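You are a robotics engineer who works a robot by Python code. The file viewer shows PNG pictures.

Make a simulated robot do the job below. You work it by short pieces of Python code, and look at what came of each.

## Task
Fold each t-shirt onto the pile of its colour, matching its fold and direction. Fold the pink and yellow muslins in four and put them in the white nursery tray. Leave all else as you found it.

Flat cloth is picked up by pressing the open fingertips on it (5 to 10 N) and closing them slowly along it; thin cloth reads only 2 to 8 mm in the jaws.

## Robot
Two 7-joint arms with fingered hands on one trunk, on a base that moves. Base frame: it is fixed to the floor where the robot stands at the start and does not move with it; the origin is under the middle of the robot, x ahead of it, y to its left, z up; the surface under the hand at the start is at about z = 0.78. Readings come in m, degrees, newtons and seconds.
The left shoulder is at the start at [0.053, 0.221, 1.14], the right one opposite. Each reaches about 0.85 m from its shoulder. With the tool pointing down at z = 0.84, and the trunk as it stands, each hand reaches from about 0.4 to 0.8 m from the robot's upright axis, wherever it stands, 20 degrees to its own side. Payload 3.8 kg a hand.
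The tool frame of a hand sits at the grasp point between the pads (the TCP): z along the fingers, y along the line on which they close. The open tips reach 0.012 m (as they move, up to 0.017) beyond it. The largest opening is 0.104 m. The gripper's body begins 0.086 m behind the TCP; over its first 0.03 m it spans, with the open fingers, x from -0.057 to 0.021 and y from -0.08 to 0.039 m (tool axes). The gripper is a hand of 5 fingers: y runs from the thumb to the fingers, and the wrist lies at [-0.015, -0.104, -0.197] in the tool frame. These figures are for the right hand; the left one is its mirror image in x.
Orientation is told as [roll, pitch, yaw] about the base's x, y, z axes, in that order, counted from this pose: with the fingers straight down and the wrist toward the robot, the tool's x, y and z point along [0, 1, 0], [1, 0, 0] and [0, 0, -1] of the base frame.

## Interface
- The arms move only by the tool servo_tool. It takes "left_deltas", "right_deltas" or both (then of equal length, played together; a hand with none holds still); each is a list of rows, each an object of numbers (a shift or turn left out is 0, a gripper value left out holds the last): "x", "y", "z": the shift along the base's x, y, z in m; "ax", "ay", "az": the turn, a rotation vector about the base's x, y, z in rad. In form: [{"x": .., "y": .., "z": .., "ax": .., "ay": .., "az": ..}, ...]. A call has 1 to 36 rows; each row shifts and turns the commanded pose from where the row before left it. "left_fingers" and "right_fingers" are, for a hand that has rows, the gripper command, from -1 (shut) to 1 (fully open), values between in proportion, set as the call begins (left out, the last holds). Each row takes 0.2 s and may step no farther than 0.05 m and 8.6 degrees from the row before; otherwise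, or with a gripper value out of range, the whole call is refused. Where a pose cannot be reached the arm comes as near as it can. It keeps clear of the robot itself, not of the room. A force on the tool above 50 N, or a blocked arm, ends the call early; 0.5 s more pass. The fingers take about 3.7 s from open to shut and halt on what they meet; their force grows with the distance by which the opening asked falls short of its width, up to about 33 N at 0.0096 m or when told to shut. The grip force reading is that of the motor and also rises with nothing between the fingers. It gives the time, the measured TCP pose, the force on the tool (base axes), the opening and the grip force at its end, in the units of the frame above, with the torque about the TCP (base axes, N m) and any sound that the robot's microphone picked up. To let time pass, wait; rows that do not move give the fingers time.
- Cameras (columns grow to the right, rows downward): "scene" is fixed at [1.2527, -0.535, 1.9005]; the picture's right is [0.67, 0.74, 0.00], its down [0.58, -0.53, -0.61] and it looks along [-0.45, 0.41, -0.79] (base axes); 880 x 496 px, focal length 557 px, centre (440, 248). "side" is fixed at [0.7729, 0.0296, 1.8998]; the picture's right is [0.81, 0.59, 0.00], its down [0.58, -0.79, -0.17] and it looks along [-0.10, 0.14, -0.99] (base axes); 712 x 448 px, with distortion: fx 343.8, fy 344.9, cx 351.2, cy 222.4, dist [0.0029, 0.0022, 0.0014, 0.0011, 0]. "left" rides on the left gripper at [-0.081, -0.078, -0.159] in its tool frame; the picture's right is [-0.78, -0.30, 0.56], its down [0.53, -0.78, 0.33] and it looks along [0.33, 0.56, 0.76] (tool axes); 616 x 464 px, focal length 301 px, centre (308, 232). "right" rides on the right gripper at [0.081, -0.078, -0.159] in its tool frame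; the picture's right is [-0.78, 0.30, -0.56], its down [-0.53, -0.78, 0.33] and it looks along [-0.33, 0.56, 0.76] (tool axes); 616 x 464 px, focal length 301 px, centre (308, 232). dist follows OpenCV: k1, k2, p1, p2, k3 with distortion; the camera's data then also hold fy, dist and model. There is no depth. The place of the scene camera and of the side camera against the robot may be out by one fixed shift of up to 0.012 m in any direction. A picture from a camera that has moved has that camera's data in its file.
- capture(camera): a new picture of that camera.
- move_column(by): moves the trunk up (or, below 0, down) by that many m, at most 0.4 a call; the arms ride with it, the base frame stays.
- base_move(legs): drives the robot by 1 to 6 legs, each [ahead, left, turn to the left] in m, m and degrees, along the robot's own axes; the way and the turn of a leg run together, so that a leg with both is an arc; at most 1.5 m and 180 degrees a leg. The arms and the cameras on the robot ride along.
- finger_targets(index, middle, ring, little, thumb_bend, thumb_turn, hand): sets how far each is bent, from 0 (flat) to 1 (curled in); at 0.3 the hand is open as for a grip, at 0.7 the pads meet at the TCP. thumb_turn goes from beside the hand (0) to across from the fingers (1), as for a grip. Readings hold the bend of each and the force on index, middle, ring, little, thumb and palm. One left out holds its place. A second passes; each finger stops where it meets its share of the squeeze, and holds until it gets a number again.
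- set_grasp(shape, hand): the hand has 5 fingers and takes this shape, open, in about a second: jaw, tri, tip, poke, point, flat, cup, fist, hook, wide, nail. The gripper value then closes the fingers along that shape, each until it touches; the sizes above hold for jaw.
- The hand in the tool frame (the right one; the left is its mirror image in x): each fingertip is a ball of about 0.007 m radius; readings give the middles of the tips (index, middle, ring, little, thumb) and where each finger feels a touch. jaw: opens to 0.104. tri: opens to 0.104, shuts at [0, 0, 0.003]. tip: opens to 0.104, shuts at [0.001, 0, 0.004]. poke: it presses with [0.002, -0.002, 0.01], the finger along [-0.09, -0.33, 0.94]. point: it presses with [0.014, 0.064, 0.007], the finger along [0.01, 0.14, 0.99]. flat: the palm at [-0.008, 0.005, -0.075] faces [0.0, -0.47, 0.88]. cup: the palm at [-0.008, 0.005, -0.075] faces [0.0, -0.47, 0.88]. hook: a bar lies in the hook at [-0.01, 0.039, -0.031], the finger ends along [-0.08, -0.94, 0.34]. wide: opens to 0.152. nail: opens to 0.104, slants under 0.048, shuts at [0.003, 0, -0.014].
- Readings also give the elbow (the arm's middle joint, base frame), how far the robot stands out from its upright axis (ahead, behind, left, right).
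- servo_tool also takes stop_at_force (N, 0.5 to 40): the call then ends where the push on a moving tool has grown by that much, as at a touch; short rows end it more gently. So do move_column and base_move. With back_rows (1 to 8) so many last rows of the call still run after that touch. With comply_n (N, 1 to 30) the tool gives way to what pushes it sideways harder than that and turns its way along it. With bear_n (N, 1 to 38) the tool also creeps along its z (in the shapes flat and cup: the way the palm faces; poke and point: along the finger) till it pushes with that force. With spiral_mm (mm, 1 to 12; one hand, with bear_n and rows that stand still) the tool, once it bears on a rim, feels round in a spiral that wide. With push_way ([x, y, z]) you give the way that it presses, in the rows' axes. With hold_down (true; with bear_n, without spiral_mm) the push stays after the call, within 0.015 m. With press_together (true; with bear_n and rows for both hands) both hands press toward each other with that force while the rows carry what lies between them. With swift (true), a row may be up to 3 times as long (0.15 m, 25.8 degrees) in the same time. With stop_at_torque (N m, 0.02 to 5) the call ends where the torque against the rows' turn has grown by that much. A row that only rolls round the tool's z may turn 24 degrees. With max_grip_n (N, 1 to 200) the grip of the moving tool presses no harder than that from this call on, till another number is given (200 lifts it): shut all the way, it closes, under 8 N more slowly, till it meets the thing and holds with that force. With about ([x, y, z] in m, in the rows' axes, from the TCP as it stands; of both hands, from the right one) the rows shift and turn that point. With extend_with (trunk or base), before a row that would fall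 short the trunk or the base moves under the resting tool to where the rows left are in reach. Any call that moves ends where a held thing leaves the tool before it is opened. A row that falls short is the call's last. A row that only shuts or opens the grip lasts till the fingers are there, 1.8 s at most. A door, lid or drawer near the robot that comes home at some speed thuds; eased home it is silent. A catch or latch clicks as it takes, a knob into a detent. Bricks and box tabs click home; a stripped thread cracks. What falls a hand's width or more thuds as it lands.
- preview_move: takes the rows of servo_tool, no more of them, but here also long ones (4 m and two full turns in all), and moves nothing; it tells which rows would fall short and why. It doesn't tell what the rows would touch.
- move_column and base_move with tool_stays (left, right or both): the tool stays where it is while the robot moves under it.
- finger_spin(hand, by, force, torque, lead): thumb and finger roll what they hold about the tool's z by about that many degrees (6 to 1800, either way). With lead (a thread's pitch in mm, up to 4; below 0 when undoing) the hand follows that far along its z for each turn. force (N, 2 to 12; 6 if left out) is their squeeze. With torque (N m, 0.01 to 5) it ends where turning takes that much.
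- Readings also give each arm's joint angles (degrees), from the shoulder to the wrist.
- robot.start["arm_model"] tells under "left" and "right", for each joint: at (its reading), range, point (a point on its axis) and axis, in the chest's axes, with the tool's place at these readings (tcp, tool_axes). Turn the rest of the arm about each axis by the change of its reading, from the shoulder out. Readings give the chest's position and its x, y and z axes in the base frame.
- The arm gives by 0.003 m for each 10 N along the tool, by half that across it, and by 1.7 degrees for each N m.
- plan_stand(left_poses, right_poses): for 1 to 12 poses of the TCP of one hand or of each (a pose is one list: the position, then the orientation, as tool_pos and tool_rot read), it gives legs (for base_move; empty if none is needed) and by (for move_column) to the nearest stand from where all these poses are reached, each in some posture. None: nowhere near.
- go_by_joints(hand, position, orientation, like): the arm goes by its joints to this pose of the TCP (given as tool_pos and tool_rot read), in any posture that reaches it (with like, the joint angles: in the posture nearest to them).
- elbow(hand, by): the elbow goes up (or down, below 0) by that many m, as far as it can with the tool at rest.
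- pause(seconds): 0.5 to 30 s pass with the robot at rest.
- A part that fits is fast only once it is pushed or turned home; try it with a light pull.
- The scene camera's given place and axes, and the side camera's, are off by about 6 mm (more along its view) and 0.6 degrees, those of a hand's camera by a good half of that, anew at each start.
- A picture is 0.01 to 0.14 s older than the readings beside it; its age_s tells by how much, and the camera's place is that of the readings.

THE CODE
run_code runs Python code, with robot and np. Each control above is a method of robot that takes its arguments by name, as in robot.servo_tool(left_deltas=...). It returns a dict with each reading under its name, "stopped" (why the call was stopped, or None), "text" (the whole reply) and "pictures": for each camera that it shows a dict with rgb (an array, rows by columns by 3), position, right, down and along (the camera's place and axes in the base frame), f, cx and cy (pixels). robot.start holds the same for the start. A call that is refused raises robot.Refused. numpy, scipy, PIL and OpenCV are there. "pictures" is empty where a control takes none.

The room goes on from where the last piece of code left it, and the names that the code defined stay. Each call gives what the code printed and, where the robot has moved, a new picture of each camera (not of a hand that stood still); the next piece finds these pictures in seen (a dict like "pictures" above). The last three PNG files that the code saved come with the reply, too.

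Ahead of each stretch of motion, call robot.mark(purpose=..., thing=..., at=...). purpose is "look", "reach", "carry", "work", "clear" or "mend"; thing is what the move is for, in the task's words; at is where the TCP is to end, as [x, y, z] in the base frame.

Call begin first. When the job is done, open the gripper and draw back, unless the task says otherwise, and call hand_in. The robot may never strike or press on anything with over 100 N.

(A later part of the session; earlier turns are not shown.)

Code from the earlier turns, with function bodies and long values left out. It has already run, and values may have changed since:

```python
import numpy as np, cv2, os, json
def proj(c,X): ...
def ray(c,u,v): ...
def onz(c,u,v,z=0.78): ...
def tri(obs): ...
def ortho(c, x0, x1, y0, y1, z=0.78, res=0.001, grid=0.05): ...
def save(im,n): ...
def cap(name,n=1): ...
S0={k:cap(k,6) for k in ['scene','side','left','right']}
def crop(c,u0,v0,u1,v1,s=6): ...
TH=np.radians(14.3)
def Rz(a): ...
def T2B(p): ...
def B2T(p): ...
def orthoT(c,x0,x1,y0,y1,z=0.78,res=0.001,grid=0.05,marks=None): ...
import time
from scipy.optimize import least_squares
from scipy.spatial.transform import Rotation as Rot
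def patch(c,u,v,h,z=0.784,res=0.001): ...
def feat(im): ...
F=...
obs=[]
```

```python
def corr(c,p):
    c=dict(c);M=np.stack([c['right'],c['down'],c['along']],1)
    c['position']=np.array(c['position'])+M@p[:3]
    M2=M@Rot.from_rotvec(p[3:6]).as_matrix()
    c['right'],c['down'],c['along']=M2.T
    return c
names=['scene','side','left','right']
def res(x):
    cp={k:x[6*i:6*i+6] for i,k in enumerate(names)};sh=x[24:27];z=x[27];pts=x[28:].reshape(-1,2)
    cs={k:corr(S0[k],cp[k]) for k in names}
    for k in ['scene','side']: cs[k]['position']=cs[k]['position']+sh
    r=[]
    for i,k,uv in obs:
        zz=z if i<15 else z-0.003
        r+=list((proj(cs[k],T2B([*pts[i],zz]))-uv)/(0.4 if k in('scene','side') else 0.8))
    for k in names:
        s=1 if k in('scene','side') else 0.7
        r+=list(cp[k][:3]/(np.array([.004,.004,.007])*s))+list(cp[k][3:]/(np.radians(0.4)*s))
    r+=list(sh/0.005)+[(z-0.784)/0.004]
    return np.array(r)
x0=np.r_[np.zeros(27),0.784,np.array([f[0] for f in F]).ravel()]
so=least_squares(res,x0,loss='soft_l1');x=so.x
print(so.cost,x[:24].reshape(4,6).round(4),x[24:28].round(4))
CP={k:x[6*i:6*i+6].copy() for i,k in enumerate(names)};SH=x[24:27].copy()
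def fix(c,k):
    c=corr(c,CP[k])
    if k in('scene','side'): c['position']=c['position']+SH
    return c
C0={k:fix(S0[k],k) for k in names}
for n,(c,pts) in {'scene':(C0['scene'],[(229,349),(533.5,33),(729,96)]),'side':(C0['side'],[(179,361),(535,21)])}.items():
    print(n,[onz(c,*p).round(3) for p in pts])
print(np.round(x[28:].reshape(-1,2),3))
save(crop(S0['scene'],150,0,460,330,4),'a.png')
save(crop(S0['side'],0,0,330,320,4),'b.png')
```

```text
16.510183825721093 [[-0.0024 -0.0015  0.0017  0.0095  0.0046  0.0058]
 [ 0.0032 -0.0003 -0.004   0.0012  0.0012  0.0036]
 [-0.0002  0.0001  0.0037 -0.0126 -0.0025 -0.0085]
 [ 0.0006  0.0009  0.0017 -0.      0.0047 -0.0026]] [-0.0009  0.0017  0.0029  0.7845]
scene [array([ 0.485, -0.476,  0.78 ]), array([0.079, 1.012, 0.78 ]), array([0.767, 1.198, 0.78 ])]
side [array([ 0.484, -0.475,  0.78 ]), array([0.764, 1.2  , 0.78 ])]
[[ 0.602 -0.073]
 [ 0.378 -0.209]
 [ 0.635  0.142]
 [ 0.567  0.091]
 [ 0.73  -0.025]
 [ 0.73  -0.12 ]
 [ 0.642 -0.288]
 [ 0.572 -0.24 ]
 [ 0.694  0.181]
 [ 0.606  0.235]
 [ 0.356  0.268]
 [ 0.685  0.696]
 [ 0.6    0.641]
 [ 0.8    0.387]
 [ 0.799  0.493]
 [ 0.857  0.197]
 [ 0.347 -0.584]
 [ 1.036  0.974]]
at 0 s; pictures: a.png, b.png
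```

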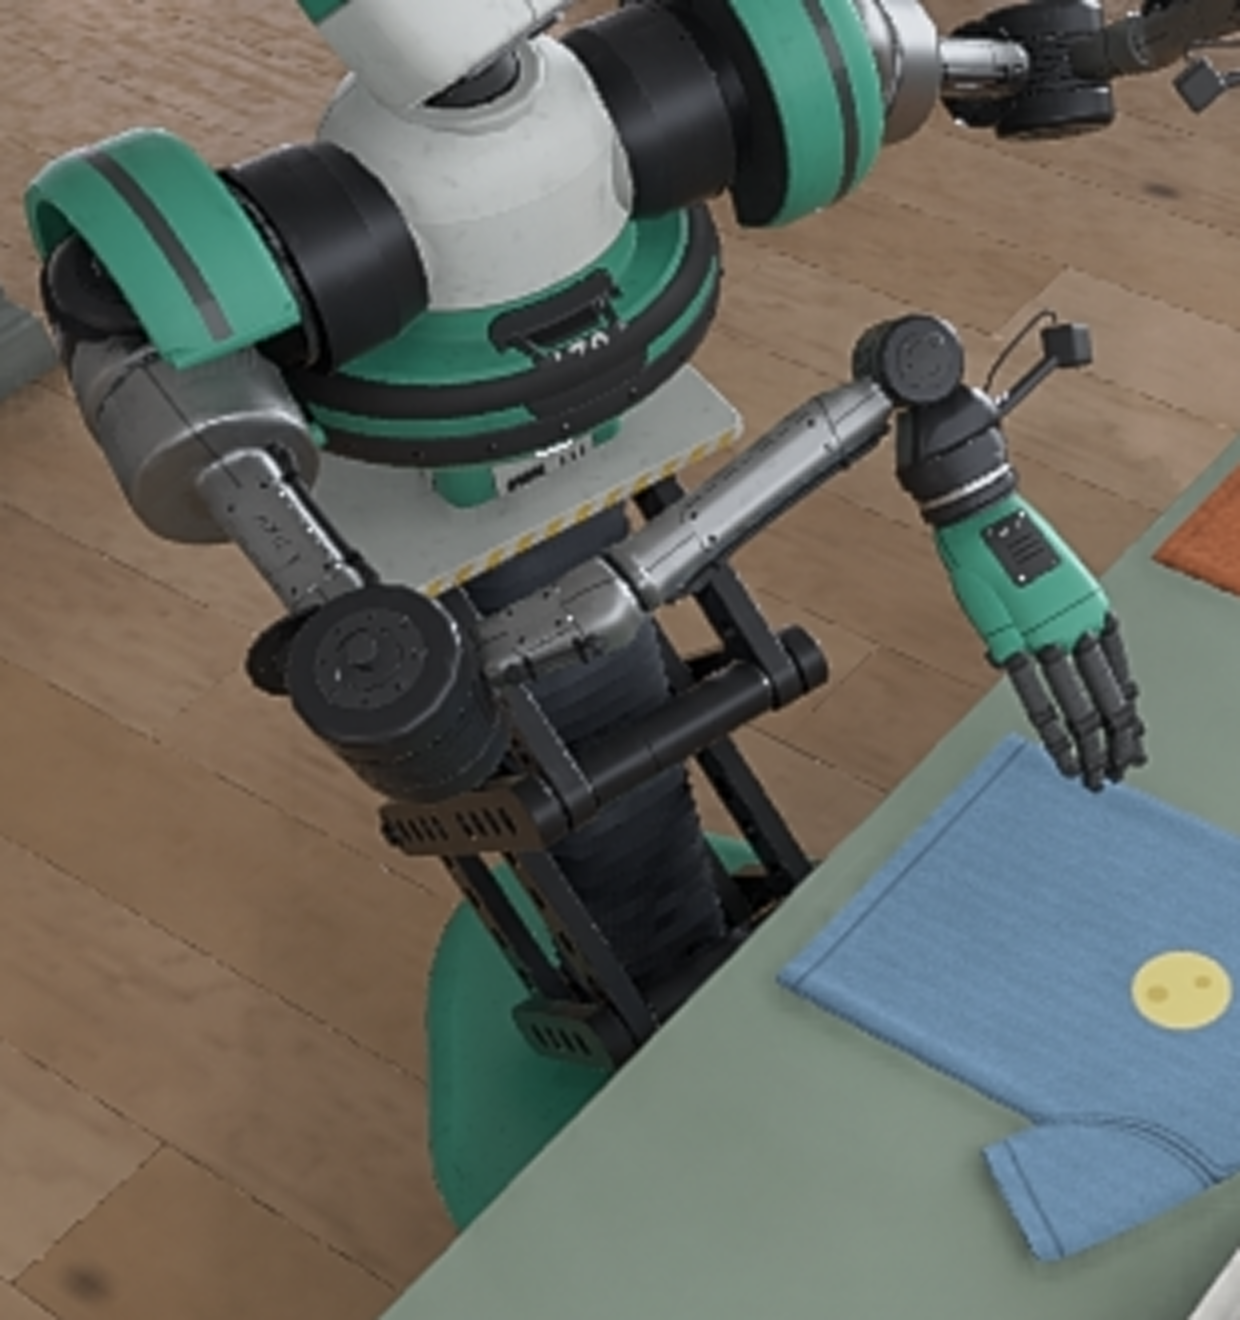

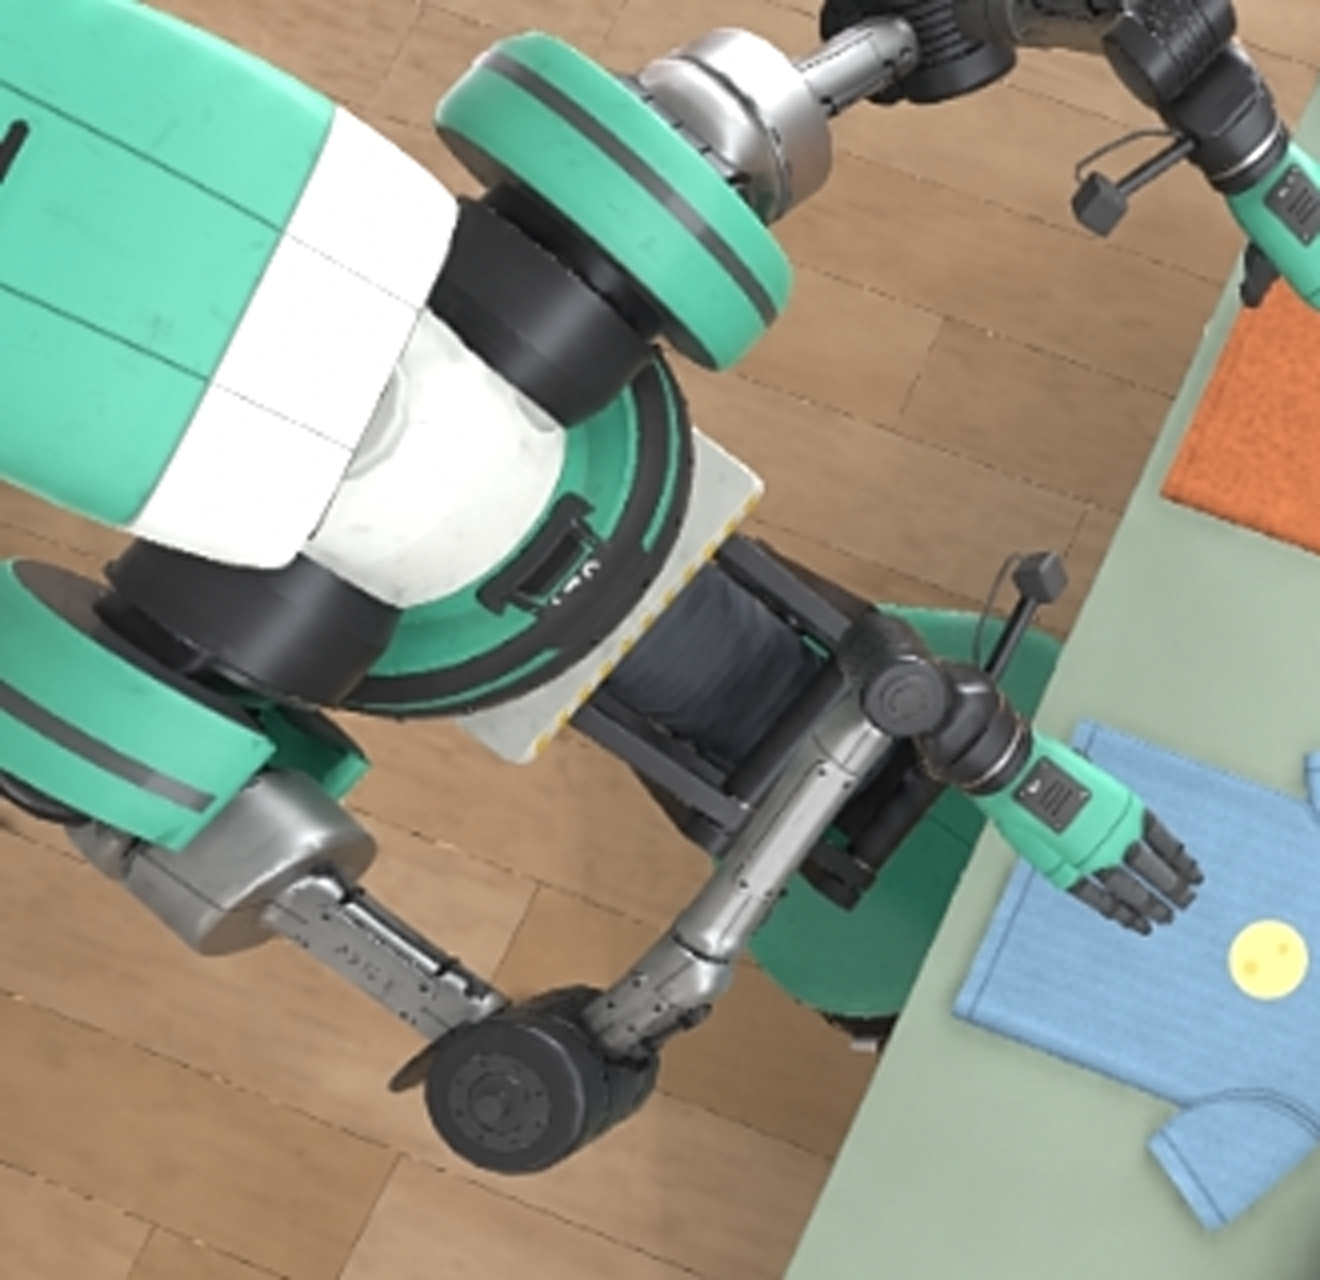

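```python
TH=np.radians(15.25)
sc,sd=C0['scene'],C0['side']
def t2(a,b,fr=B2T):
    X,e=tri([(sc,*a),(sd,*b)]);return fr(X).round(3),e
I=lambda p:np.array(p)
print('knee R end',t2((150+545/4,810/4),(730/4,845/4),I))
print('plate L corner',t2((150+740/4,425/4),(762/4,485/4),I))
print('base front right wheel', onz(sd,870/4,1040/4,0.1), onz(sd,880/4,605/4,0.15),onz(sd,750/4,940/4,0.15))
A=lambda x,y:(490+x/6-0.42,20+y/6-0.42);B=lambda x,y:(325+x/7-0.43,y/7-0.43)
print('kite centre',t2(A(657,313),B(675,105)))
print('kite top',t2(A(717,332),B(742,127)))
print('moon',t2(A(264,276),B(254,120)))
print('orange top right shoulder',t2(A(822,475),B(848,322)))
print('orange bottom right shoulder',t2(A(800,515),B(838,365)))
print('blue corner',t2(A(342,368),B(357,238)))
print('tray rim',t2((483,290),(353,286)),t2((578,341),(426,316)))
save(orthoT(sd,0.25,1.15,-0.65,1.05,z=0.784),'a.png')
save(np.hstack([orthoT(sc,0.3,0.85,0.6,1.0,z=0.82,res=0.0006),orthoT(sd,0.3,0.85,0.6,1.0,z=0.82,res=0.0006)]),'b.png')
```

```text
knee R end (array([ 0.157, -0.118,  0.741]), [array([1.4, 0.6]), array([-1.3,  0. ])])
plate L corner (array([0.073, 0.137, 0.897]), [array([0.3, 0.2]), array([-0.3, -0. ])])
base front right wheel [ 0.14259978 -0.28629745  0.1       ] [-0.20313842  0.17677627  0.15      ] [-0.04728233 -0.27024338  0.15      ]
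kite centre (array([0.654, 0.804, 0.814]), [array([-0.1,  0. ]), array([ 0.2, -0. ])])
kite top (array([0.69 , 0.801, 0.816]), [array([0., 0.]), array([0., 0.])])
moon (array([0.455, 0.717, 0.816]), [array([-0.1,  0. ]), array([0.1, 0. ])])
orange top right shoulder (array([0.779, 0.729, 0.801]), [array([-0.9,  0.2]), array([ 0.8, -0.2])])
orange bottom right shoulder (array([0.779, 0.715, 0.785]), [array([ 0., -0.]), array([-0.,  0.])])
blue corner (array([0.524, 0.682, 0.801]), [array([0.4, 0. ]), array([-0.3,  0.1])])
tray rim (array([ 0.765, -0.181,  0.839]), [array([0.3, 0. ]), array([-0.2,  0. ])]) (array([ 1.003, -0.185,  0.835]), [array([ 0.1, -0. ]), array([-0.1,  0. ])])
at 0 s; pictures: a.png, b.png
```

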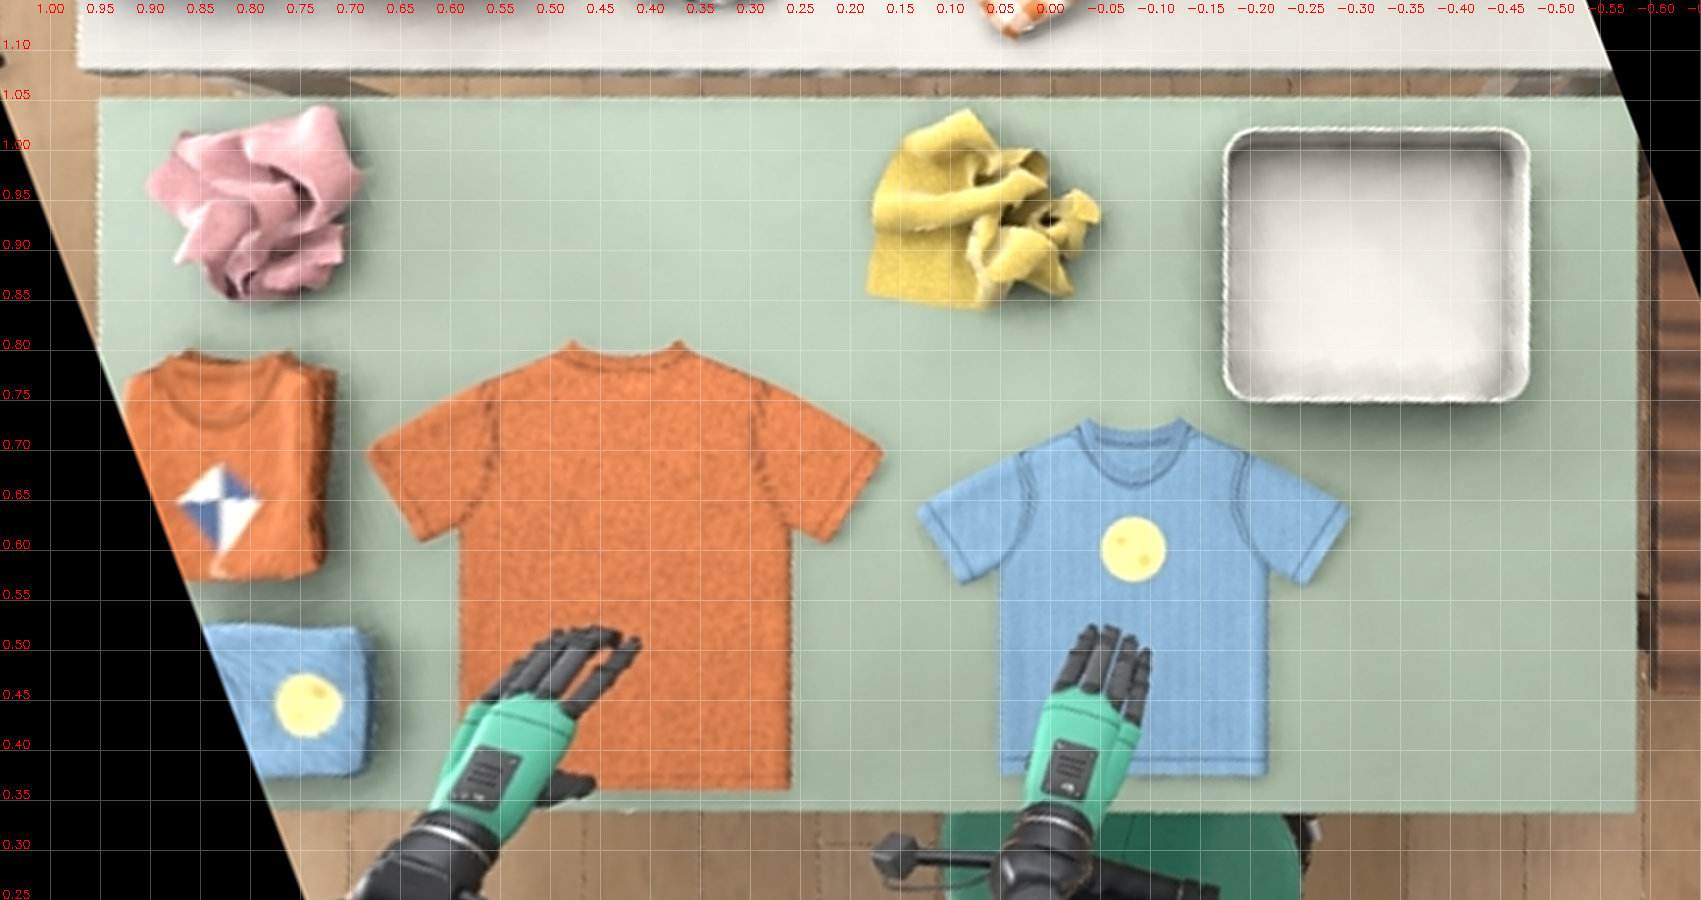

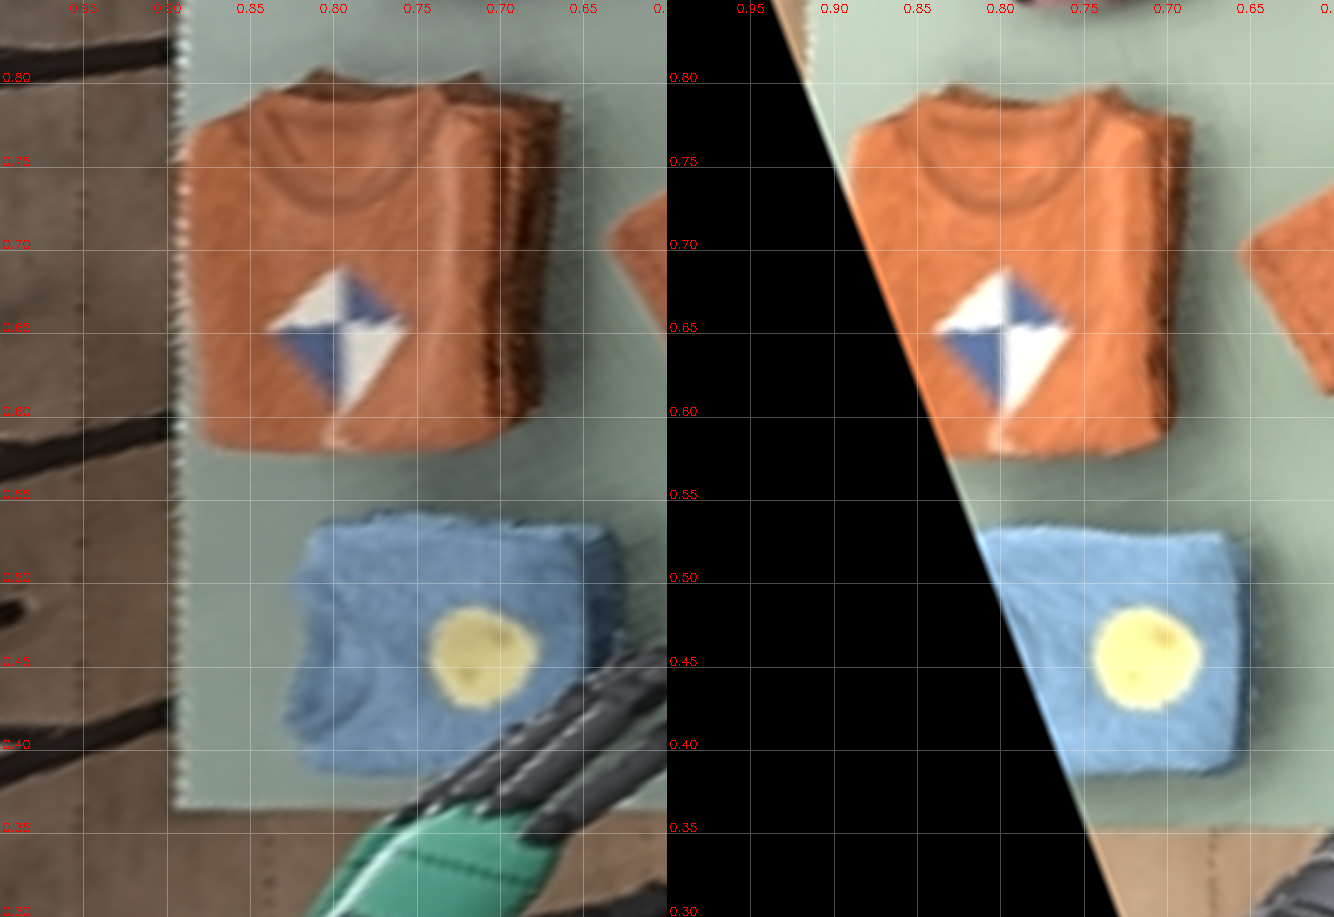

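```python
AM=robot.start['arm_model']
R0=np.array([[0,1,0],[1,0,0],[0,0,-1]],float).T
def rpy2R(r): return Rot.from_euler('xyz',r,degrees=True).as_matrix()@R0
def R2rpy(R): return Rot.from_matrix(R@R0.T).as_euler('xyz',degrees=True)
def rodr(a,t):
    K=np.array([[0,-a[2],a[1]],[a[2],0,-a[0]],[-a[1],a[0],0]]);return np.eye(3)+np.sin(t)*K+(1-np.cos(t))*K@K
MD={h:dict(at=np.radians(AM[h]['at']),rg=np.radians(AM[h]['range']),pt=np.array(AM[h]['point']),ax=np.array(AM[h]['axis'])/np.linalg.norm(AM[h]['axis'],axis=1)[:,None],tcp=np.array(AM[h]['tcp']),R=np.array(AM[h]['tool_axes']).T) for h in['left','right']}
def fk(h,q):
    m=MD[h];R=np.eye(3);t=np.zeros(3);pts=[];axs=[]
    for i in range(7):
        pts.append(R@m['pt'][i]+t);axs.append(R@m['ax'][i])
        Ri=rodr(m['ax'][i],q[i]-m['at'][i]);ti=m['pt'][i]-Ri@m['pt'][i]
        t=R@ti+t;R=R@Ri
    return R@m['tcp']+t,R@m['R'],np.array(pts),np.array(axs)
def ik(h,p,R,q,it=60,ns=0.15):
    m=MD[h];lo,hi=m['rg'].T;mid=(lo+hi)/2;hw=(hi-lo)/2;q=q.copy()
    for k in range(it):
        pp,RR,pts,axs=fk(h,q)
        e=np.r_[p-pp,0.25*Rot.from_matrix(R@RR.T).as_rotvec()]
        J=np.vstack([np.cross(axs,pp-pts).T,0.25*axs.T])
        Jp=J.T@np.linalg.inv(J@J.T+1e-4*np.eye(6))
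        g=-((q-mid)/hw)**5*(ns if k<it-8 else 0)
        dq=Jp@e+(np.eye(7)-Jp@J)@g
        dq*=min(1,0.3/max(np.abs(dq).max(),1e-9))
        q=np.clip(q+dq,lo+0.02,hi-0.02)
    pp,RR,pts,axs=fk(h,q)
    err=np.linalg.norm(np.r_[p-pp,0.25*Rot.from_matrix(R@RR.T).as_rotvec()])
    return q,err,np.degrees(np.minimum(q-lo,hi-q).min()),pts
CHp=np.array(robot.start['chest position']);CHR=np.array(robot.start['chest axes']).T
def toChest(p,R,stand=(0,0,0),dz=0):
    Rs=Rz(np.radians(stand[2]));pl=Rs.T@(np.array(p)-[stand[0],stand[1],0]);Rl=Rs.T@R
    return CHR.T@(pl-CHp-[0,0,dz]),CHR.T@Rl
for h in MD:
    p,R,pts,_=fk(h,MD[h]['at']);print(CHR@p+CHp,R2rpy(CHR@R),(pts@CHR.T+CHp).round(3))
# reach table of the right hand, robot axes
qn=np.radians([20,40,0,90,0,0,0]);rng=np.random.default_rng(0)
for dz in [0,0.1]:
  print('dz',dz)
  for (x,y) in [(0.4,-0.2),(0.4,0),(0.4,0.15),(0.55,-0.2),(0.55,0.0),(0.55,0.15),(0.7,-0.2),(0.7,0),(0.7,0.15),(0.8,-0.2),(0.8,0)]:
    s=''
    for yaw in range(-90,181,30):
        p,R=toChest([x,y,0.795],rpy2R([0,0,yaw]),dz=dz)
        best=-1
        for q0 in [MD['right']['at'],np.radians([0,50,-50,110,-70,88,0]),qn]:
            q,e,mg,_=ik('right',p,R,q0,40)
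            if e<0.003: best=max(best,mg)
        s+='%4d'%best
    print((x,y),s)
```

```text
[0.39190691 0.44569126 1.00032554] [-0.10961776  0.07719094 -0.57384667] [[0.052 0.152 1.14 ]
 [0.053 0.221 1.14 ]
 [0.033 0.297 1.1  ]
 [0.014 0.485 1.017]
 [0.107 0.496 1.071]
 [0.288 0.462 1.198]
 [0.321 0.462 1.154]]
[0.49100007 0.08278867 0.95926965] [-0.0804323  -0.19146223 -0.31350063] [[ 0.052 -0.152  1.14 ]
 [ 0.052 -0.221  1.14 ]
 [ 0.135 -0.236  1.116]
 [ 0.336 -0.245  1.068]
 [ 0.372 -0.144  1.092]
 [ 0.386  0.069  1.156]
 [ 0.419  0.068  1.112]]
dz 0
(0.4, -0.2)   13  14   9   7  11  21  32  31  20  14
(0.4, 0)   15  19  24  21  19  24  34  47  31  19
(0.4, 0.15)   -1  -1   7  17  33  35  34  29  17   1
(0.55, -0.2)   17  25  25  35  43  55  45  29  11   3
(0.55, 0.0)   11  22  33  26  38  47  45  31  -1  -1
(0.55, 0.15)   -1  -1   2  16  25  23  18  -1  -1  -1
(0.7, -0.2)   -1  30  37  36  48  -1  -1  -1  -1  -1
(0.7, 0)   -1  -1   4  24  22  -1  -1  -1  -1  -1
(0.7, 0.15)   -1  -1  -1  -1  -1  -1  -1  -1  -1  -1
(0.8, -0.2)   -1  -1  -1  -1  -1  -1  -1  -1  -1  -1
(0.8, 0)   -1  -1  -1  -1  -1  -1  -1  -1  -1  -1
dz 0.1
(0.4, -0.2)   17  21  22  20  24  33  44  40  27  19
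(0.4, 0)   15  20  24  25  31  36  46  43  37  22
(0.4, 0.15)   -1  -1   5  15  31  29  31  25   8  -1
(0.55, -0.2)   24  30  25  39  55  68  45  23  -1  -1
(0.55, 0.0)   -1  17  28  23  42  43  38  -1  -1  -1
(0.55, 0.15)   -1  -1  -1  10  21  18  -1  -1  -1  -1
(0.7, -0.2)   -1  -1  35  34  23  -1  -1  -1  -1  -1
(0.7, 0)   -1  -1  -1  -1  -1  -1  -1  -1  -1  -1
(0.7, 0.15)   -1  -1  -1  -1  -1  -1  -1  -1  -1  -1
(0.8, -0.2)   -1  -1  -1  -1  -1  -1  -1  -1  -1  -1
(0.8, 0)   -1  -1  -1  -1  -1  -1  -1  -1  -1  -1
at 0 s; pictures: none, as the robot has not moved
```

```python
from scipy.interpolate import PchipInterpolator, CubicSpline
from scipy.spatial.transform import Slerp, RotationSpline
THd=np.degrees(TH)
def ori(yaw,pitch=0,roll=0,lean=None):
    # table frame. pitch>0: fingers swing ahead (thumb side low); lean=(dir_u,dir_v,deg): the wrist leans that way
    R=Rz(np.radians(yaw))@Rot.from_euler('y',-pitch,degrees=True).as_matrix()@Rot.from_euler('x',roll,degrees=True).as_matrix()@R0
    if lean is not None and lean[2]!=0:
        d=np.array([lean[0],lean[1],0.]);d/=np.linalg.norm(d)
        R=rodr(np.cross([0,0,1],d),np.radians(lean[2]))@R
    return R
def PT(u,v,z,*a,**k): return (np.array([u,v,z],float),ori(*a,**k))
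ST=dict(robot.start)
def upd(r):
    for k,v in r.items():
        if k not in('pictures','text'): ST[k]=v
    return r
def cur(h): return (B2T(ST[h+'_tool_pos']),Rz(-TH)@rpy2R(ST[h+'_tool_rot']))
def stand():
    x,y,a=ST['robot x, y, heading'];p=B2T([x,y,0]);return np.array([p[0],p[1],a-THd])
def chest_local():
    x,y,a=ST['robot x, y, heading'];Rs=Rz(np.radians(a))
    return Rs.T@(np.array(ST['chest position'])-[x,y,0]),Rs.T@np.array(ST['chest axes']).T
def segd(a,b,c,d):
    t=np.linspace(0,1,7)[:,None];P_=a+(b-a)*t;Q=c+(d-c)*t
    return np.linalg.norm(P_[:,None]-Q[None],axis=2).min()
def caps(h,q):
    p,R,pts,_=fk(h,q);s=1 if h=='right' else -1
    T=lambda x:p+R@np.array([s*x[0],x[1],x[2]])
    return [(pts[1],pts[3],0.06),(pts[3],pts[5],0.04),(pts[5],T([-0.015,-0.03,-0.1]),0.04),(T([-0.02,0.01,-0.09]),T([-0.02,0.02,-0.02]),0.035),(T([0,-0.05,-0.08]),T([0,-0.02,-0.01]),0.018),(T([0.081,-0.078,-0.159]),T([0.02,-0.1,-0.19]),0.025)]
def bodyd(cs):
    d=9
    for a,b,r in cs[1:]:
        d=min(d,segd(a,b,np.array([0,0,-0.22]),np.array([0,0,0.3]))-r-0.15)
    return d
def evalpaths(paths,st,dz=0,q0=None,verbose=False):
    cp,cR=chest_local();Rs=Rz(np.radians(st[2]));Q={};mg=99;er=0;bd=9;low=9
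    for h,ps in paths.items():
        q=np.radians(ST[h+'_joint angles']) if q0 is None else q0[h];Q[h]=[]
        for i,(p,R) in enumerate(ps):
            pl=cR.T@(Rs.T@(p-[st[0],st[1],0])-cp-[0,0,dz]);Rl=cR.T@Rs.T@R
            q,e,m,pts=ik(h,pl,Rl,q,40 if i==0 else 16);Q[h].append(q);mg=min(mg,m);er=max(er,e)
            bd=min(bd,bodyd(caps(h,q)));low=min(low,(cR@pts[3]+cp)[2]+dz)
            if verbose: print(h,p.round(3),np.degrees(q).round(0),round(e,3))
    ad=9
    if len(Q)==2:
        for a,b in zip(Q['left'],Q['right']):
            ca,cb=caps('left',a),caps('right',b)
            ad=min(ad,min(segd(x[0],x[1],y[0],y[1])-x[2]-y[2] for x in ca for y in cb))
    return dict(mg=round(mg),er=round(er,3),body=round(bd,3),arms=round(ad,3),elb=round(low,2))
def flap(s,far,yf,yn,lean=25):
    vc=0.425;vf=vc+s*0.086;out={}
    for h in['left','right']:
        sg=1 if h=='right' else -1
        u,r,y=(0.685,0.125,yf) if h==far else (0.378,0.045,yn)
        out[h]=[PT(u,vf+s*r*np.cos(a),0.8+0.75*r*np.sin(a),sg*y,lean=(0,-s,lean*a/np.pi)) for a in np.linspace(0,np.pi,4)]
    return out
import itertools
t=time.time()
for far,s in [('left',-1),('left',1)]:
    rs=[]
    for u,v,hd in itertools.product([0.0,0.06],[0.15,0.25,0.35,0.45,0.55],[-15,-35]):
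        e=evalpaths(flap(s,far,75,80),(u,v,hd))
        if e['er']<0.004: print(far,s,(u,v,hd),e)
print(time.time()-t)
```

```text
left 1 (0.06, 0.35, -15) {'mg': 8, 'er': np.float64(0.0), 'body': np.float64(0.065), 'arms': np.float64(0.108), 'elb': np.float64(1.01)}
left 1 (0.06, 0.45, -15) {'mg': 9, 'er': np.float64(0.0), 'body': np.float64(0.06), 'arms': np.float64(0.145), 'elb': np.float64(1.0)}
2.784208059310913
at 0 s; pictures: none, as the robot has not moved
```

```python
t=time.time()
for far,s in [('left',-1),('right',-1),('left',1)]:
  for yf,yn,lean in [(60,70,20),(75,75,10)]:
    rs=[]
    for u,v,hd,dz in itertools.product([0.04,0.1],[0.1,0.2,0.3,0.4,0.5],[-45,-25,0,25],[0,-0.05]):
        if u+0.19*np.cos(np.radians(hd))+0.14*abs(np.sin(np.radians(hd)))>0.31: continue
        if (far=='left' and hd>0) or (far=='right' and hd<0): continue
        e=evalpaths(flap(s,far,yf,yn,lean),(u,v,hd),dz)
        if e['er']<0.004: rs.append((e['mg'],(u,v,hd,dz),{k:float(x) for k,x in e.items()}))
    rs.sort(key=lambda x:-x[0]);print(far,s,yf,yn,lean,len(rs))
    for r in rs[:5]: print('   ',r[1:])
print(time.time()-t)
print(robot.plan_stand(right_poses=[list(T2B([0.95,-0.3,0.8]))+[0,0,THd]])['text'])
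```

```text
left -1 60 70 20 0
left -1 75 75 10 0
right -1 60 70 20 0
right -1 75 75 10 0
left 1 60 70 20 3
    ((0.04, 0.4, -25, 0), {'mg': 8.0, 'er': 0.0, 'body': 0.071, 'arms': 0.119, 'elb': 1.0})
    ((0.1, 0.4, 0, 0), {'mg': 8.0, 'er': 0.0, 'body': 0.012, 'arms': 0.129, 'elb': 0.98})
    ((0.1, 0.3, 0, 0), {'mg': 3.0, 'er': 0.0, 'body': 0.033, 'arms': 0.074, 'elb': 1.0})
left 1 75 75 10 2
    ((0.1, 0.3, 0, 0), {'mg': 15.0, 'er': 0.0, 'body': 0.042, 'arms': 0.077, 'elb': 1.0})
    ((0.1, 0.4, 0, 0), {'mg': 12.0, 'er': 0.0, 'body': 0.016, 'arms': 0.132, 'elb': 0.99})
20.872778177261353
legs: [[0.225, 0.0, 0.0], [0.0, 0.0, 30.0]]
by: -0.1
at 0 s; pictures: scene, side
```

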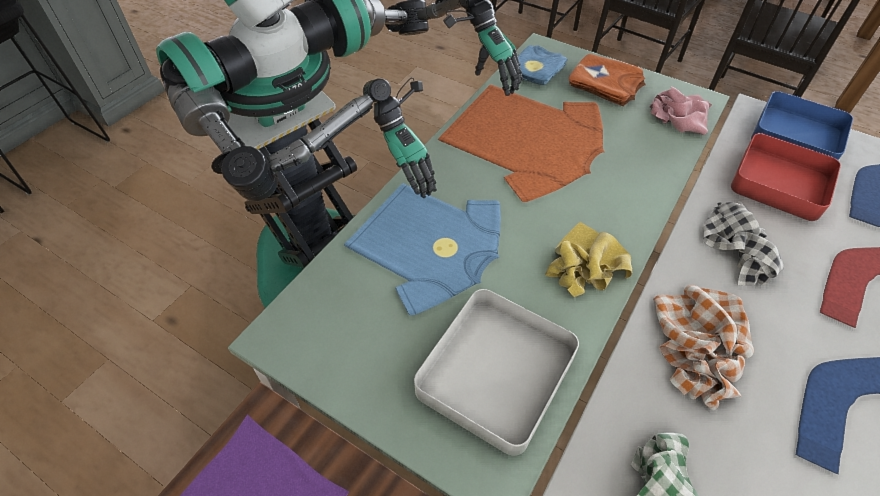

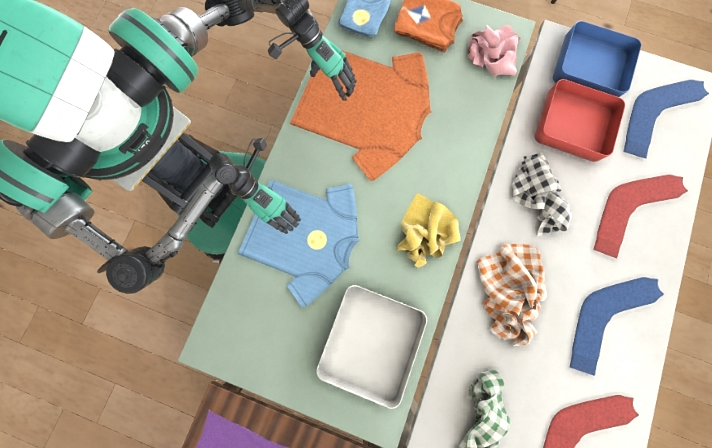

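```python
print(evalpaths(flap(1,'left',75,75,10),(0.1,0.35,0),verbose=True))
print(evalpaths(flap(-1,'right',75,75,10),(0.1,0.5,0),verbose=True))
print(evalpaths(flap(-1,'left',60,75,10),(0.07,0.2,-10),verbose=True))
# mirror check
ql=np.radians(ST['left_joint angles'])
print(fk('left',ql)[:2]);print(fk('right',ql)[:2])
```

```text
left [0.685 0.636 0.8  ] [ 57.  41. -38.  60.  88. -80. -73.] 0.0
left [0.685 0.574 0.881] [ 64.  41. -43.  74.  86. -83. -56.] 0.0
left [0.685 0.448 0.881] [ 69.  30. -52.  76.  78. -79. -40.] 0.0
left [0.685 0.386 0.8  ] [ 67.  20. -60.  68.  71. -71. -39.] 0.0
right [0.378 0.556 0.8  ] [  91.    1. -109.  108. -131.   46. -131.] 0.0
right [0.378 0.534 0.829] [  95.    8. -108.  116. -133.   44. -128.] 0.0
right [0.378 0.489 0.829] [  94.   20. -110.  124. -139.   41. -128.] 0.0
right [0.378 0.466 0.8  ] [  85.   27. -110.  126. -148.   37. -132.] 0.0
{'mg': 16, 'er': np.float64(0.0), 'body': np.float64(0.027), 'arms': np.float64(0.109), 'elb': np.float64(1.0)}
left [0.378 0.294 0.8  ] [ 45.   5. -75. 109.  31. -74.  12.] 0.0
left [0.378 0.316 0.829] [ 46.  10. -73. 117.  34. -73.  13.] 0.0
left [0.378 0.361 0.829] [ 44.  22. -71. 125.  37. -68.  12.] 0.0
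left [0.378 0.384 0.8  ] [ 39.  30. -71. 127.  37. -58.   8.] 0.0
right [0.685 0.214 0.8  ] [  71.   33.  -51.   39.  -85.   78. -171.] 0.399
right [0.685 0.276 0.881] [  73.   38.  -52.   65.  -89.   80. -171.] 0.297
right [0.685 0.401 0.881] [  78.   30.  -65.   72.  -94.   73. -171.] 0.22
right [0.685 0.464 0.8  ] [  79.   20.  -79.   63.  -94.   62. -171.] 0.209
{'mg': 1, 'er': np.float64(0.399), 'body': np.float64(0.025), 'arms': np.float64(0.109), 'elb': np.float64(0.91)}
left [0.685 0.214 0.8  ] [-65. 146.  45.  80. 133. -21. -31.] 0.054
left [0.685 0.276 0.881] [-61. 133.  50.  87. 132. -31. -36.] 0.0
left [0.685 0.401 0.881] [-61. 117.  50.  83. 144. -41. -59.] 0.0
left [0.685 0.464 0.8  ] [-65. 119.  45.  70. 163. -43. -86.] 0.075
right [0.378 0.294 0.8  ] [  98.   12. -115.  115. -122.   34. -146.] 0.0
right [0.378 0.316 0.829] [ 105.    5. -113.  112. -113.   37. -146.] 0.0
right [0.378 0.361 0.829] [ 104.   -5. -111.  103. -108.   42. -147.] 0.0
right [0.378 0.384 0.8  ] [  99.  -12. -111.   95. -108.   45. -149.] 0.0
{'mg': 1, 'er': np.float64(0.075), 'body': np.float64(0.053), 'arms': np.float64(0.121), 'elb': np.float64(1.13)}
(array([ 0.3960068 ,  0.44505765, -0.08763955]), array([[ 0.01028332,  0.98915016,  0.14628302],
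       [ 0.99989825, -0.00992722, -0.00286312],
       [-0.00137268,  0.14639391, -0.98924841]]))
(array([ 0.39602405, -0.44525684, -0.08765083]), array([[-0.01033602,  0.9892075 ,  0.14639893],
       [ 0.9999609 ,  0.00993097,  0.00326756],
       [ 0.00172743,  0.14641961, -0.98924058]]))
at 0 s; pictures: none, as the robot has not moved
```

```python
QN=np.radians([40,40,-40,100,60,-80,0]);Q0={'left':QN,'right':QN}
t=time.time()
for far,s in [('right',-1),('left',-1)]:
  for yf,yn,lean in [(60,70,20),(70,80,10),(50,80,20)]:
    rs=[]
    for u,v,hd,dz in itertools.product([0.03,0.06,0.09],[0.15,0.25,0.35,0.425,0.5],[-30,-15,0,15,30],[0,-0.05]):
        if u+0.19*np.cos(np.radians(hd))+0.14*abs(np.sin(np.radians(hd)))>0.30: continue
        if (far=='left' and (hd>0 or v>0.36)) or (far=='right' and (hd<0 or v<0.3)): continue
        e=evalpaths(flap(s,far,yf,yn,lean),(u,v,hd),dz,Q0)
        if e['er']<0.004: rs.append((e['mg']+200*min(e['body'],0.06),(u,v,hd,dz),{k:float(x) for k,x in e.items()}))
    rs.sort(key=lambda x:-x[0]);print(far,s,yf,yn,lean,len(rs))
    for r in rs[:8]: print('   ',r[1:])
print(time.time()-t)
```

```text
right -1 60 70 20 35
    ((0.03, 0.425, 15, 0), {'mg': 27.0, 'er': 0.0, 'body': 0.081, 'arms': 0.124, 'elb': 0.92})
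    ((0.03, 0.5, 0, 0), {'mg': 27.0, 'er': 0.0, 'body': 0.086, 'arms': 0.098, 'elb': 0.92})
    ((0.03, 0.425, 15, -0.05), {'mg': 26.0, 'er': 0.0, 'body': 0.077, 'arms': 0.119, 'elb': 0.89})
    ((0.06, 0.35, 30, 0), {'mg': 28.0, 'er': 0.0, 'body': 0.05, 'arms': 0.145, 'elb': 0.92})
    ((0.03, 0.35, 15, 0), {'mg': 25.0, 'er': 0.0, 'body': 0.081, 'arms': 0.132, 'elb': 0.92})
    ((0.03, 0.35, 30, 0), {'mg': 25.0, 'er': 0.0, 'body': 0.08, 'arms': 0.144, 'elb': 0.92})
    ((0.03, 0.35, 30, -0.05), {'mg': 25.0, 'er': 0.0, 'body': 0.075, 'arms': 0.139, 'elb': 0.89})
    ((0.06, 0.35, 30, -0.05), {'mg': 27.0, 'er': 0.0, 'body': 0.045, 'arms': 0.129, 'elb': 0.89})
right -1 70 80 10 35
    ((0.03, 0.35, 15, 0), {'mg': 29.0, 'er': 0.0, 'body': 0.091, 'arms': 0.134, 'elb': 0.93})
    ((0.06, 0.425, 15, 0), {'mg': 28.0, 'er': 0.0, 'body': 0.059, 'arms': 0.135, 'elb': 0.93})
    ((0.06, 0.35, 30, 0), {'mg': 27.0, 'er': 0.0, 'body': 0.061, 'arms': 0.139, 'elb': 0.94})
    ((0.03, 0.425, 15, 0), {'mg': 26.0, 'er': 0.0, 'body': 0.089, 'arms': 0.122, 'elb': 0.94})
    ((0.03, 0.425, 15, -0.05), {'mg': 26.0, 'er': 0.0, 'body': 0.084, 'arms': 0.119, 'elb': 0.91})
    ((0.03, 0.5, 0, -0.05), {'mg': 26.0, 'er': 0.0, 'body': 0.089, 'arms': 0.084, 'elb': 0.91})
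    ((0.03, 0.35, 15, -0.05), {'mg': 25.0, 'er': 0.0, 'body': 0.085, 'arms': 0.129, 'elb': 0.91})
    ((0.06, 0.35, 30, -0.05), {'mg': 26.0, 'er': 0.0, 'body': 0.055, 'arms': 0.139, 'elb': 0.91})
right -1 50 80 20 35
    ((0.03, 0.35, 15, 0), {'mg': 29.0, 'er': 0.0, 'body': 0.092, 'arms': 0.12, 'elb': 0.93})
    ((0.03, 0.5, 0, 0), {'mg': 28.0, 'er': 0.0, 'body': 0.093, 'arms': 0.09, 'elb': 0.93})
    ((0.06, 0.35, 30, 0), {'mg': 27.0, 'er': 0.0, 'body': 0.061, 'arms': 0.13, 'elb': 0.92})
    ((0.06, 0.425, 15, 0), {'mg': 27.0, 'er': 0.0, 'body': 0.06, 'arms': 0.121, 'elb': 0.92})
    ((0.03, 0.425, 15, 0), {'mg': 26.0, 'er': 0.0, 'body': 0.089, 'arms': 0.113, 'elb': 0.92})
    ((0.03, 0.425, 15, -0.05), {'mg': 26.0, 'er': 0.0, 'body': 0.084, 'arms': 0.109, 'elb': 0.89})
    ((0.03, 0.35, 15, -0.05), {'mg': 25.0, 'er': 0.0, 'body': 0.086, 'arms': 0.116, 'elb': 0.9})
    ((0.03, 0.5, 0, -0.05), {'mg': 25.0, 'er': 0.0, 'body': 0.089, 'arms': 0.081, 'elb': 0.9})
left -1 60 70 20 26
    ((0.03, 0.35, -15, 0), {'mg': 26.0, 'er': 0.0, 'body': 0.079, 'arms': 0.125, 'elb': 0.93})
    ((0.03, 0.35, -15, -0.05), {'mg': 22.0, 'er': 0.0, 'body': 0.072, 'arms': 0.121, 'elb': 0.91})
    ((0.03, 0.25, 0, 0), {'mg': 21.0, 'er': 0.0, 'body': 0.082, 'arms': 0.085, 'elb': 0.92})
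    ((0.03, 0.25, 0, -0.05), {'mg': 18.0, 'er': 0.0, 'body': 0.075, 'arms': 0.079, 'elb': 0.9})
    ((0.06, 0.35, -30, 0), {'mg': 19.0, 'er': 0.0, 'body': 0.049, 'arms': 0.134, 'elb': 0.93})
    ((0.06, 0.35, -15, 0), {'mg': 19.0, 'er': 0.0, 'body': 0.049, 'arms': 0.134, 'elb': 0.93})
    ((0.03, 0.35, -30, 0), {'mg': 16.0, 'er': 0.0, 'body': 0.079, 'arms': 0.137, 'elb': 0.94})
    ((0.03, 0.35, -30, -0.05), {'mg': 16.0, 'er': 0.0, 'body': 0.073, 'arms': 0.109, 'elb': 0.91})
left -1 70 80 10 31
    ((0.03, 0.35, -15, 0), {'mg': 29.0, 'er': 0.0, 'body': 0.09, 'arms': 0.128, 'elb': 0.94})
    ((0.03, 0.35, -15, -0.05), {'mg': 26.0, 'er': 0.0, 'body': 0.083, 'arms': 0.123, 'elb': 0.91})
    ((0.06, 0.35, -30, 0), {'mg': 24.0, 'er': 0.0, 'body': 0.061, 'arms': 0.137, 'elb': 0.94})
    ((0.06, 0.35, -30, -0.05), {'mg': 24.0, 'er': 0.0, 'body': 0.055, 'arms': 0.131, 'elb': 0.91})
    ((0.06, 0.35, -15, 0), {'mg': 22.0, 'er': 0.0, 'body': 0.06, 'arms': 0.137, 'elb': 0.94})
    ((0.03, 0.25, 0, -0.05), {'mg': 21.0, 'er': 0.0, 'body': 0.081, 'arms': 0.088, 'elb': 0.9})
    ((0.03, 0.35, -30, 0), {'mg': 21.0, 'er': 0.0, 'body': 0.09, 'arms': 0.137, 'elb': 0.95})
    ((0.03, 0.35, -30, -0.05), {'mg': 21.0, 'er': 0.0, 'body': 0.084, 'arms': 0.137, 'elb': 0.92})
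left -1 50 80 20 29
    ((0.03, 0.35, -15, 0), {'mg': 29.0, 'er': 0.0, 'body': 0.088, 'arms': 0.114, 'elb': 0.94})
    ((0.03, 0.35, -15, -0.05), {'mg': 26.0, 'er': 0.0, 'body': 0.08, 'arms': 0.11, 'elb': 0.91})
    ((0.03, 0.25, 0, 0), {'mg': 24.0, 'er': 0.0, 'body': 0.089, 'arms': 0.089, 'elb': 0.93})
    ((0.06, 0.35, -15, 0), {'mg': 23.0, 'er': 0.0, 'body': 0.058, 'arms': 0.123, 'elb': 0.94})
    ((0.03, 0.25, 0, -0.05), {'mg': 21.0, 'er': 0.0, 'body': 0.081, 'arms': 0.081, 'elb': 0.9})
    ((0.06, 0.25, 0, 0), {'mg': 19.0, 'er': 0.0, 'body': 0.059, 'arms': 0.096, 'elb': 0.92})
    ((0.06, 0.35, -15, -0.05), {'mg': 20.0, 'er': 0.0, 'body': 0.051, 'arms': 0.121, 'elb': 0.91})
    ((0.06, 0.35, -30, 0), {'mg': 18.0, 'er': 0.0, 'body': 0.058, 'arms': 0.127, 'elb': 0.94})
24.511833667755127
at 0 s; pictures: none, as the robot has not moved
```

```python
for st in [(0.03,0.37,-15.2),(0.04,0.39,-15.2),(0.04,0.41,-15.2),(0.04,0.41,-22),(0.05,0.43,-25)]:
    print(st,[{k:float(x) for k,x in evalpaths(flap(s,'left',65,80,18),st,0,Q0).items()} for s in(-1,1)])
def ang(Ra,Rb): return np.degrees(np.linalg.norm(Rot.from_matrix(Rb@Ra.T).as_rotvec()))
def mkrows(wps,speed=0.16,rate=38,ease=True,n=None):
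    # wps: {hand:[(p,R),...]} first = present pose; all hands have as many waypoints
    K=len(next(iter(wps.values())))
    seg=[max(max(np.linalg.norm(w[i+1][0]-w[i][0])/speed,ang(w[i][1],w[i+1][1])/rate,1e-3) for w in wps.values()) for i in range(K-1)]
    tk=np.r_[0,np.cumsum(seg)];Tt=tk[-1]
    N=n or max(2,int(np.ceil(Tt/0.2+(1.2 if ease else 0))))
    while True:
        w_=np.ones(N)
        if ease and N>=3: w_[0]=0.5;w_[-1]=0.4
        if ease and N>=6: w_[-2]=0.8
        ts=np.r_[0,np.cumsum(w_)]/w_.sum()*Tt;out={};ok=True;poses={}
        for h,w in wps.items():
            Ps=PchipInterpolator(tk,np.array([x[0] for x in w]))(ts)
            Rs=Slerp(tk,Rot.from_matrix([x[1] for x in w]))(np.clip(ts,0,Tt)).as_matrix()
            rows=[]
            for i in range(N):
                d=T2B(Ps[i+1]-Ps[i]);a=T2B(Rot.from_matrix(Rs[i+1]@Rs[i].T).as_rotvec())
                if np.linalg.norm(d)>0.0495 or np.degrees(np.linalg.norm(a))>8.5: ok=False
                rows.append(dict(zip(['x','y','z','ax','ay','az'],[round(float(z),5) for z in np.r_[d,a]])))
            out[h]=rows;poses[h]=list(zip(Ps,Rs))
        if ok: return out,poses
        N+=1
def gv(w): return float(np.clip(2*w/0.104-1,-1,1))
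def show(r=None,hs=('left','right')):
    if r is not None: print('t',r.get('time_s'),'stopped:',r.get('stopped'))
    for h in hs:
        p,R=cur(h)
        print(' ',h,p.round(4),R2rpy(R).round(1),'w',ST[h+'_grip_width'],'F',ST[h+'_wrist_force'],'ff',ST[h+'_finger forces'],'q',np.round(ST[h+'_joint angles']).astype(int).tolist())
def extra(r):
    for l in r['text'].split('\n'):
        if not any(l.startswith(k) for k in['left_','right_','time_s','trunk travel','robot x','stands out','chest ']): print('  >',l)
LAST={}
def mv(L=None,R=None,lw=None,rw=None,speed=0.16,rate=38,dry=False,ease=True,tail=0,n=None,**kw):
    wps={}
    if L is not None: wps['left']=[cur('left')]+list(L)
    if R is not None: wps['right']=[cur('right')]+list(R)
    rows,poses=mkrows(wps,speed,rate,ease,n);N=len(next(iter(rows.values())))
    for h in rows: rows[h]=rows[h]+[{'x':0.0}]*tail
    N+=tail
    if dry:
        e=evalpaths({h:p[::2]+[p[-1]] for h,p in poses.items()},stand());print('rows',N,{k:float(x) for k,x in e.items()})
        if N<=36: print(robot.preview_move(**{h+'_deltas':r for h,r in rows.items()})['text'])
        return
    for i in range(0,N,36):
        a={h+'_deltas':r[i:i+36] for h,r in rows.items()}
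        if lw is not None: a['left_fingers']=gv(lw)
        if rw is not None: a['right_fingers']=gv(rw)
        r=upd(robot.servo_tool(**a,**kw));LAST.update(r.get('pictures',{}))
        extra(r)
        if r['stopped']: break
    show(r,list(wps));return r
def drive(u,v,hd,**kw):
    s=stand();d=Rz(-np.radians(s[2]))@np.array([u-s[0],v-s[1],0]);a=hd-s[2]
    if abs(a)>0.5:
        t=np.radians(a);M=np.array([[np.sin(t),-(1-np.cos(t))],[1-np.cos(t),np.sin(t)]])/t
        d[:2]=np.linalg.solve(M,d[:2])
    r=upd(robot.base_move(legs=[[float(d[0]),float(d[1]),float(a)]],**kw));extra(r);print('stand',stand().round(3));show(r);return r
def mark(purpose,thing,p): robot.mark(purpose=purpose,thing=thing,at=[round(float(x),3) for x in T2B(p[0] if isinstance(p,tuple) else p)])
def look(k,n=3): return fix(cap(k,n),k)
def pose6(P): return dict(position=[float(x) for x in T2B(P[0])],orientation=[float(x) for x in R2rpy(Rz(TH)@P[1])])
```

```text
(0.03, 0.37, -15.2) [{'mg': 28.0, 'er': 0.0, 'body': 0.09, 'arms': 0.13, 'elb': 0.94}, {'mg': 15.0, 'er': 0.0, 'body': 0.092, 'arms': 0.112, 'elb': 0.93}]
(0.04, 0.39, -15.2) [{'mg': 25.0, 'er': 0.0, 'body': 0.082, 'arms': 0.133, 'elb': 0.95}, {'mg': 19.0, 'er': 0.0, 'body': 0.081, 'arms': 0.12, 'elb': 0.92}]
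(0.04, 0.41, -15.2) [{'mg': 24.0, 'er': 0.0, 'body': 0.084, 'arms': 0.133, 'elb': 0.95}, {'mg': 23.0, 'er': 0.0, 'body': 0.081, 'arms': 0.123, 'elb': 0.92}]
(0.04, 0.41, -22) [{'mg': 30.0, 'er': 0.0, 'body': 0.084, 'arms': 0.133, 'elb': 0.95}, {'mg': 16.0, 'er': 0.0, 'body': 0.082, 'arms': 0.129, 'elb': 0.92}]
(0.05, 0.43, -25) [{'mg': 30.0, 'er': 0.0, 'body': 0.078, 'arms': 0.133, 'elb': 0.95}, {'mg': 18.0, 'er': 0.0, 'body': 0.071, 'arms': 0.138, 'elb': 0.92}]
at 0 s; pictures: none, as the robot has not moved
```

```python
mark('reach','orange t-shirt',[0.685,0.21,0.80])
r=drive(0.04,0.41,stand()[2]);print(r['text'])
```

```text
stand [  0.038   0.402 -15.55 ]
t 3.5 stopped: None
  left [0.5371 0.7273 0.9999] [ -0.2   0.1 -16. ] w 0.1036 F [-0.2, 0.0, -0.3] ff [0.0, 0.0, 0.0, 0.0, 0.0, 0.0] q [-17, 59, 54, 125, 72, -88, 8]
  right [0.5356 0.3512 0.9584] [ -0.1  -0.2 -15.8] w 0.1036 F [-0.1, 0.1, -0.1] ff [0.0, 0.0, 0.0, 0.0, 0.0, 0.0] q [83, 10, -73, 101, -141, 101, -103]
time_s: 3.5
left_tool_pos: [0.3269, 0.843, 0.9999]
left_tool_rot: [-0.2, 0.1, -0.8]
left_wrist_force: [-0.2, 0.0, -0.3]
left_torque: [0.0, -0.04, 0.0]
left_grip_width: 0.1036
left_gripper_force: 0.0
left_shape: jaw
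left_bend: [0.3, 0.3, 0.3, 0.3, 0.3, 0.97]
left_finger forces: [0.0, 0.0, 0.0, 0.0, 0.0, 0.0]
left_fingertips: [[-0.0058, 0.0581, 0.003], [0.0115, 0.0596, 0.0042], [0.0279, 0.06, -0.0002], [0.0428, 0.057, -0.0189], [0.0008, -0.0587, 0.0025]]
left_joint angles: [-16.7, 59.4, 53.5, 124.7, 72.3, -88.1, 8.5]
left_elbow: [-0.051, 0.8831, 1.017]
right_tool_pos: [0.4244, 0.4797, 0.9584]
right_tool_rot: [-0.1, -0.2, -0.6]
right_wrist_force: [-0.1, 0.1, -0.1]
right_torque: [0.0, -0.03, 0.0]
right_grip_width: 0.1036
right_gripper_force: 0.0
right_shape: jaw
right_bend: [0.3, 0.3, 0.3, 0.3, 0.3, 0.97]
right_finger forces: [0.0, 0.0, 0.0, 0.0, 0.0, 0.0]
right_fingertips: [[0.0063, 0.0585, 0.003], [-0.0108, 0.0577, 0.0036], [-0.0285, 0.059, -0.0005], [-0.0438, 0.0567, -0.0194], [0.0, -0.0598, 0.002]]
right_joint angles: [82.6, 10.2, -72.6, 100.7, -141.3, 101.2, -103.1]
right_elbow: [0.268, 0.1519, 1.0681]
trunk travel left (down, up): [-0.219, 0.238]
robot x, y, heading: [-0.0691, 0.3978, -0.3]
stands out: [0.57, 0.35, 0.55, 0.36]
chest position: [-0.0542, 0.3996, 1.1455]
chest axes: [[0.9889, -0.0047, -0.1486], [0.0047, 1.0, -0.0007], [0.1486, 0.0, 0.9889]]
at 4 s; pictures: scene, right, left, side
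```

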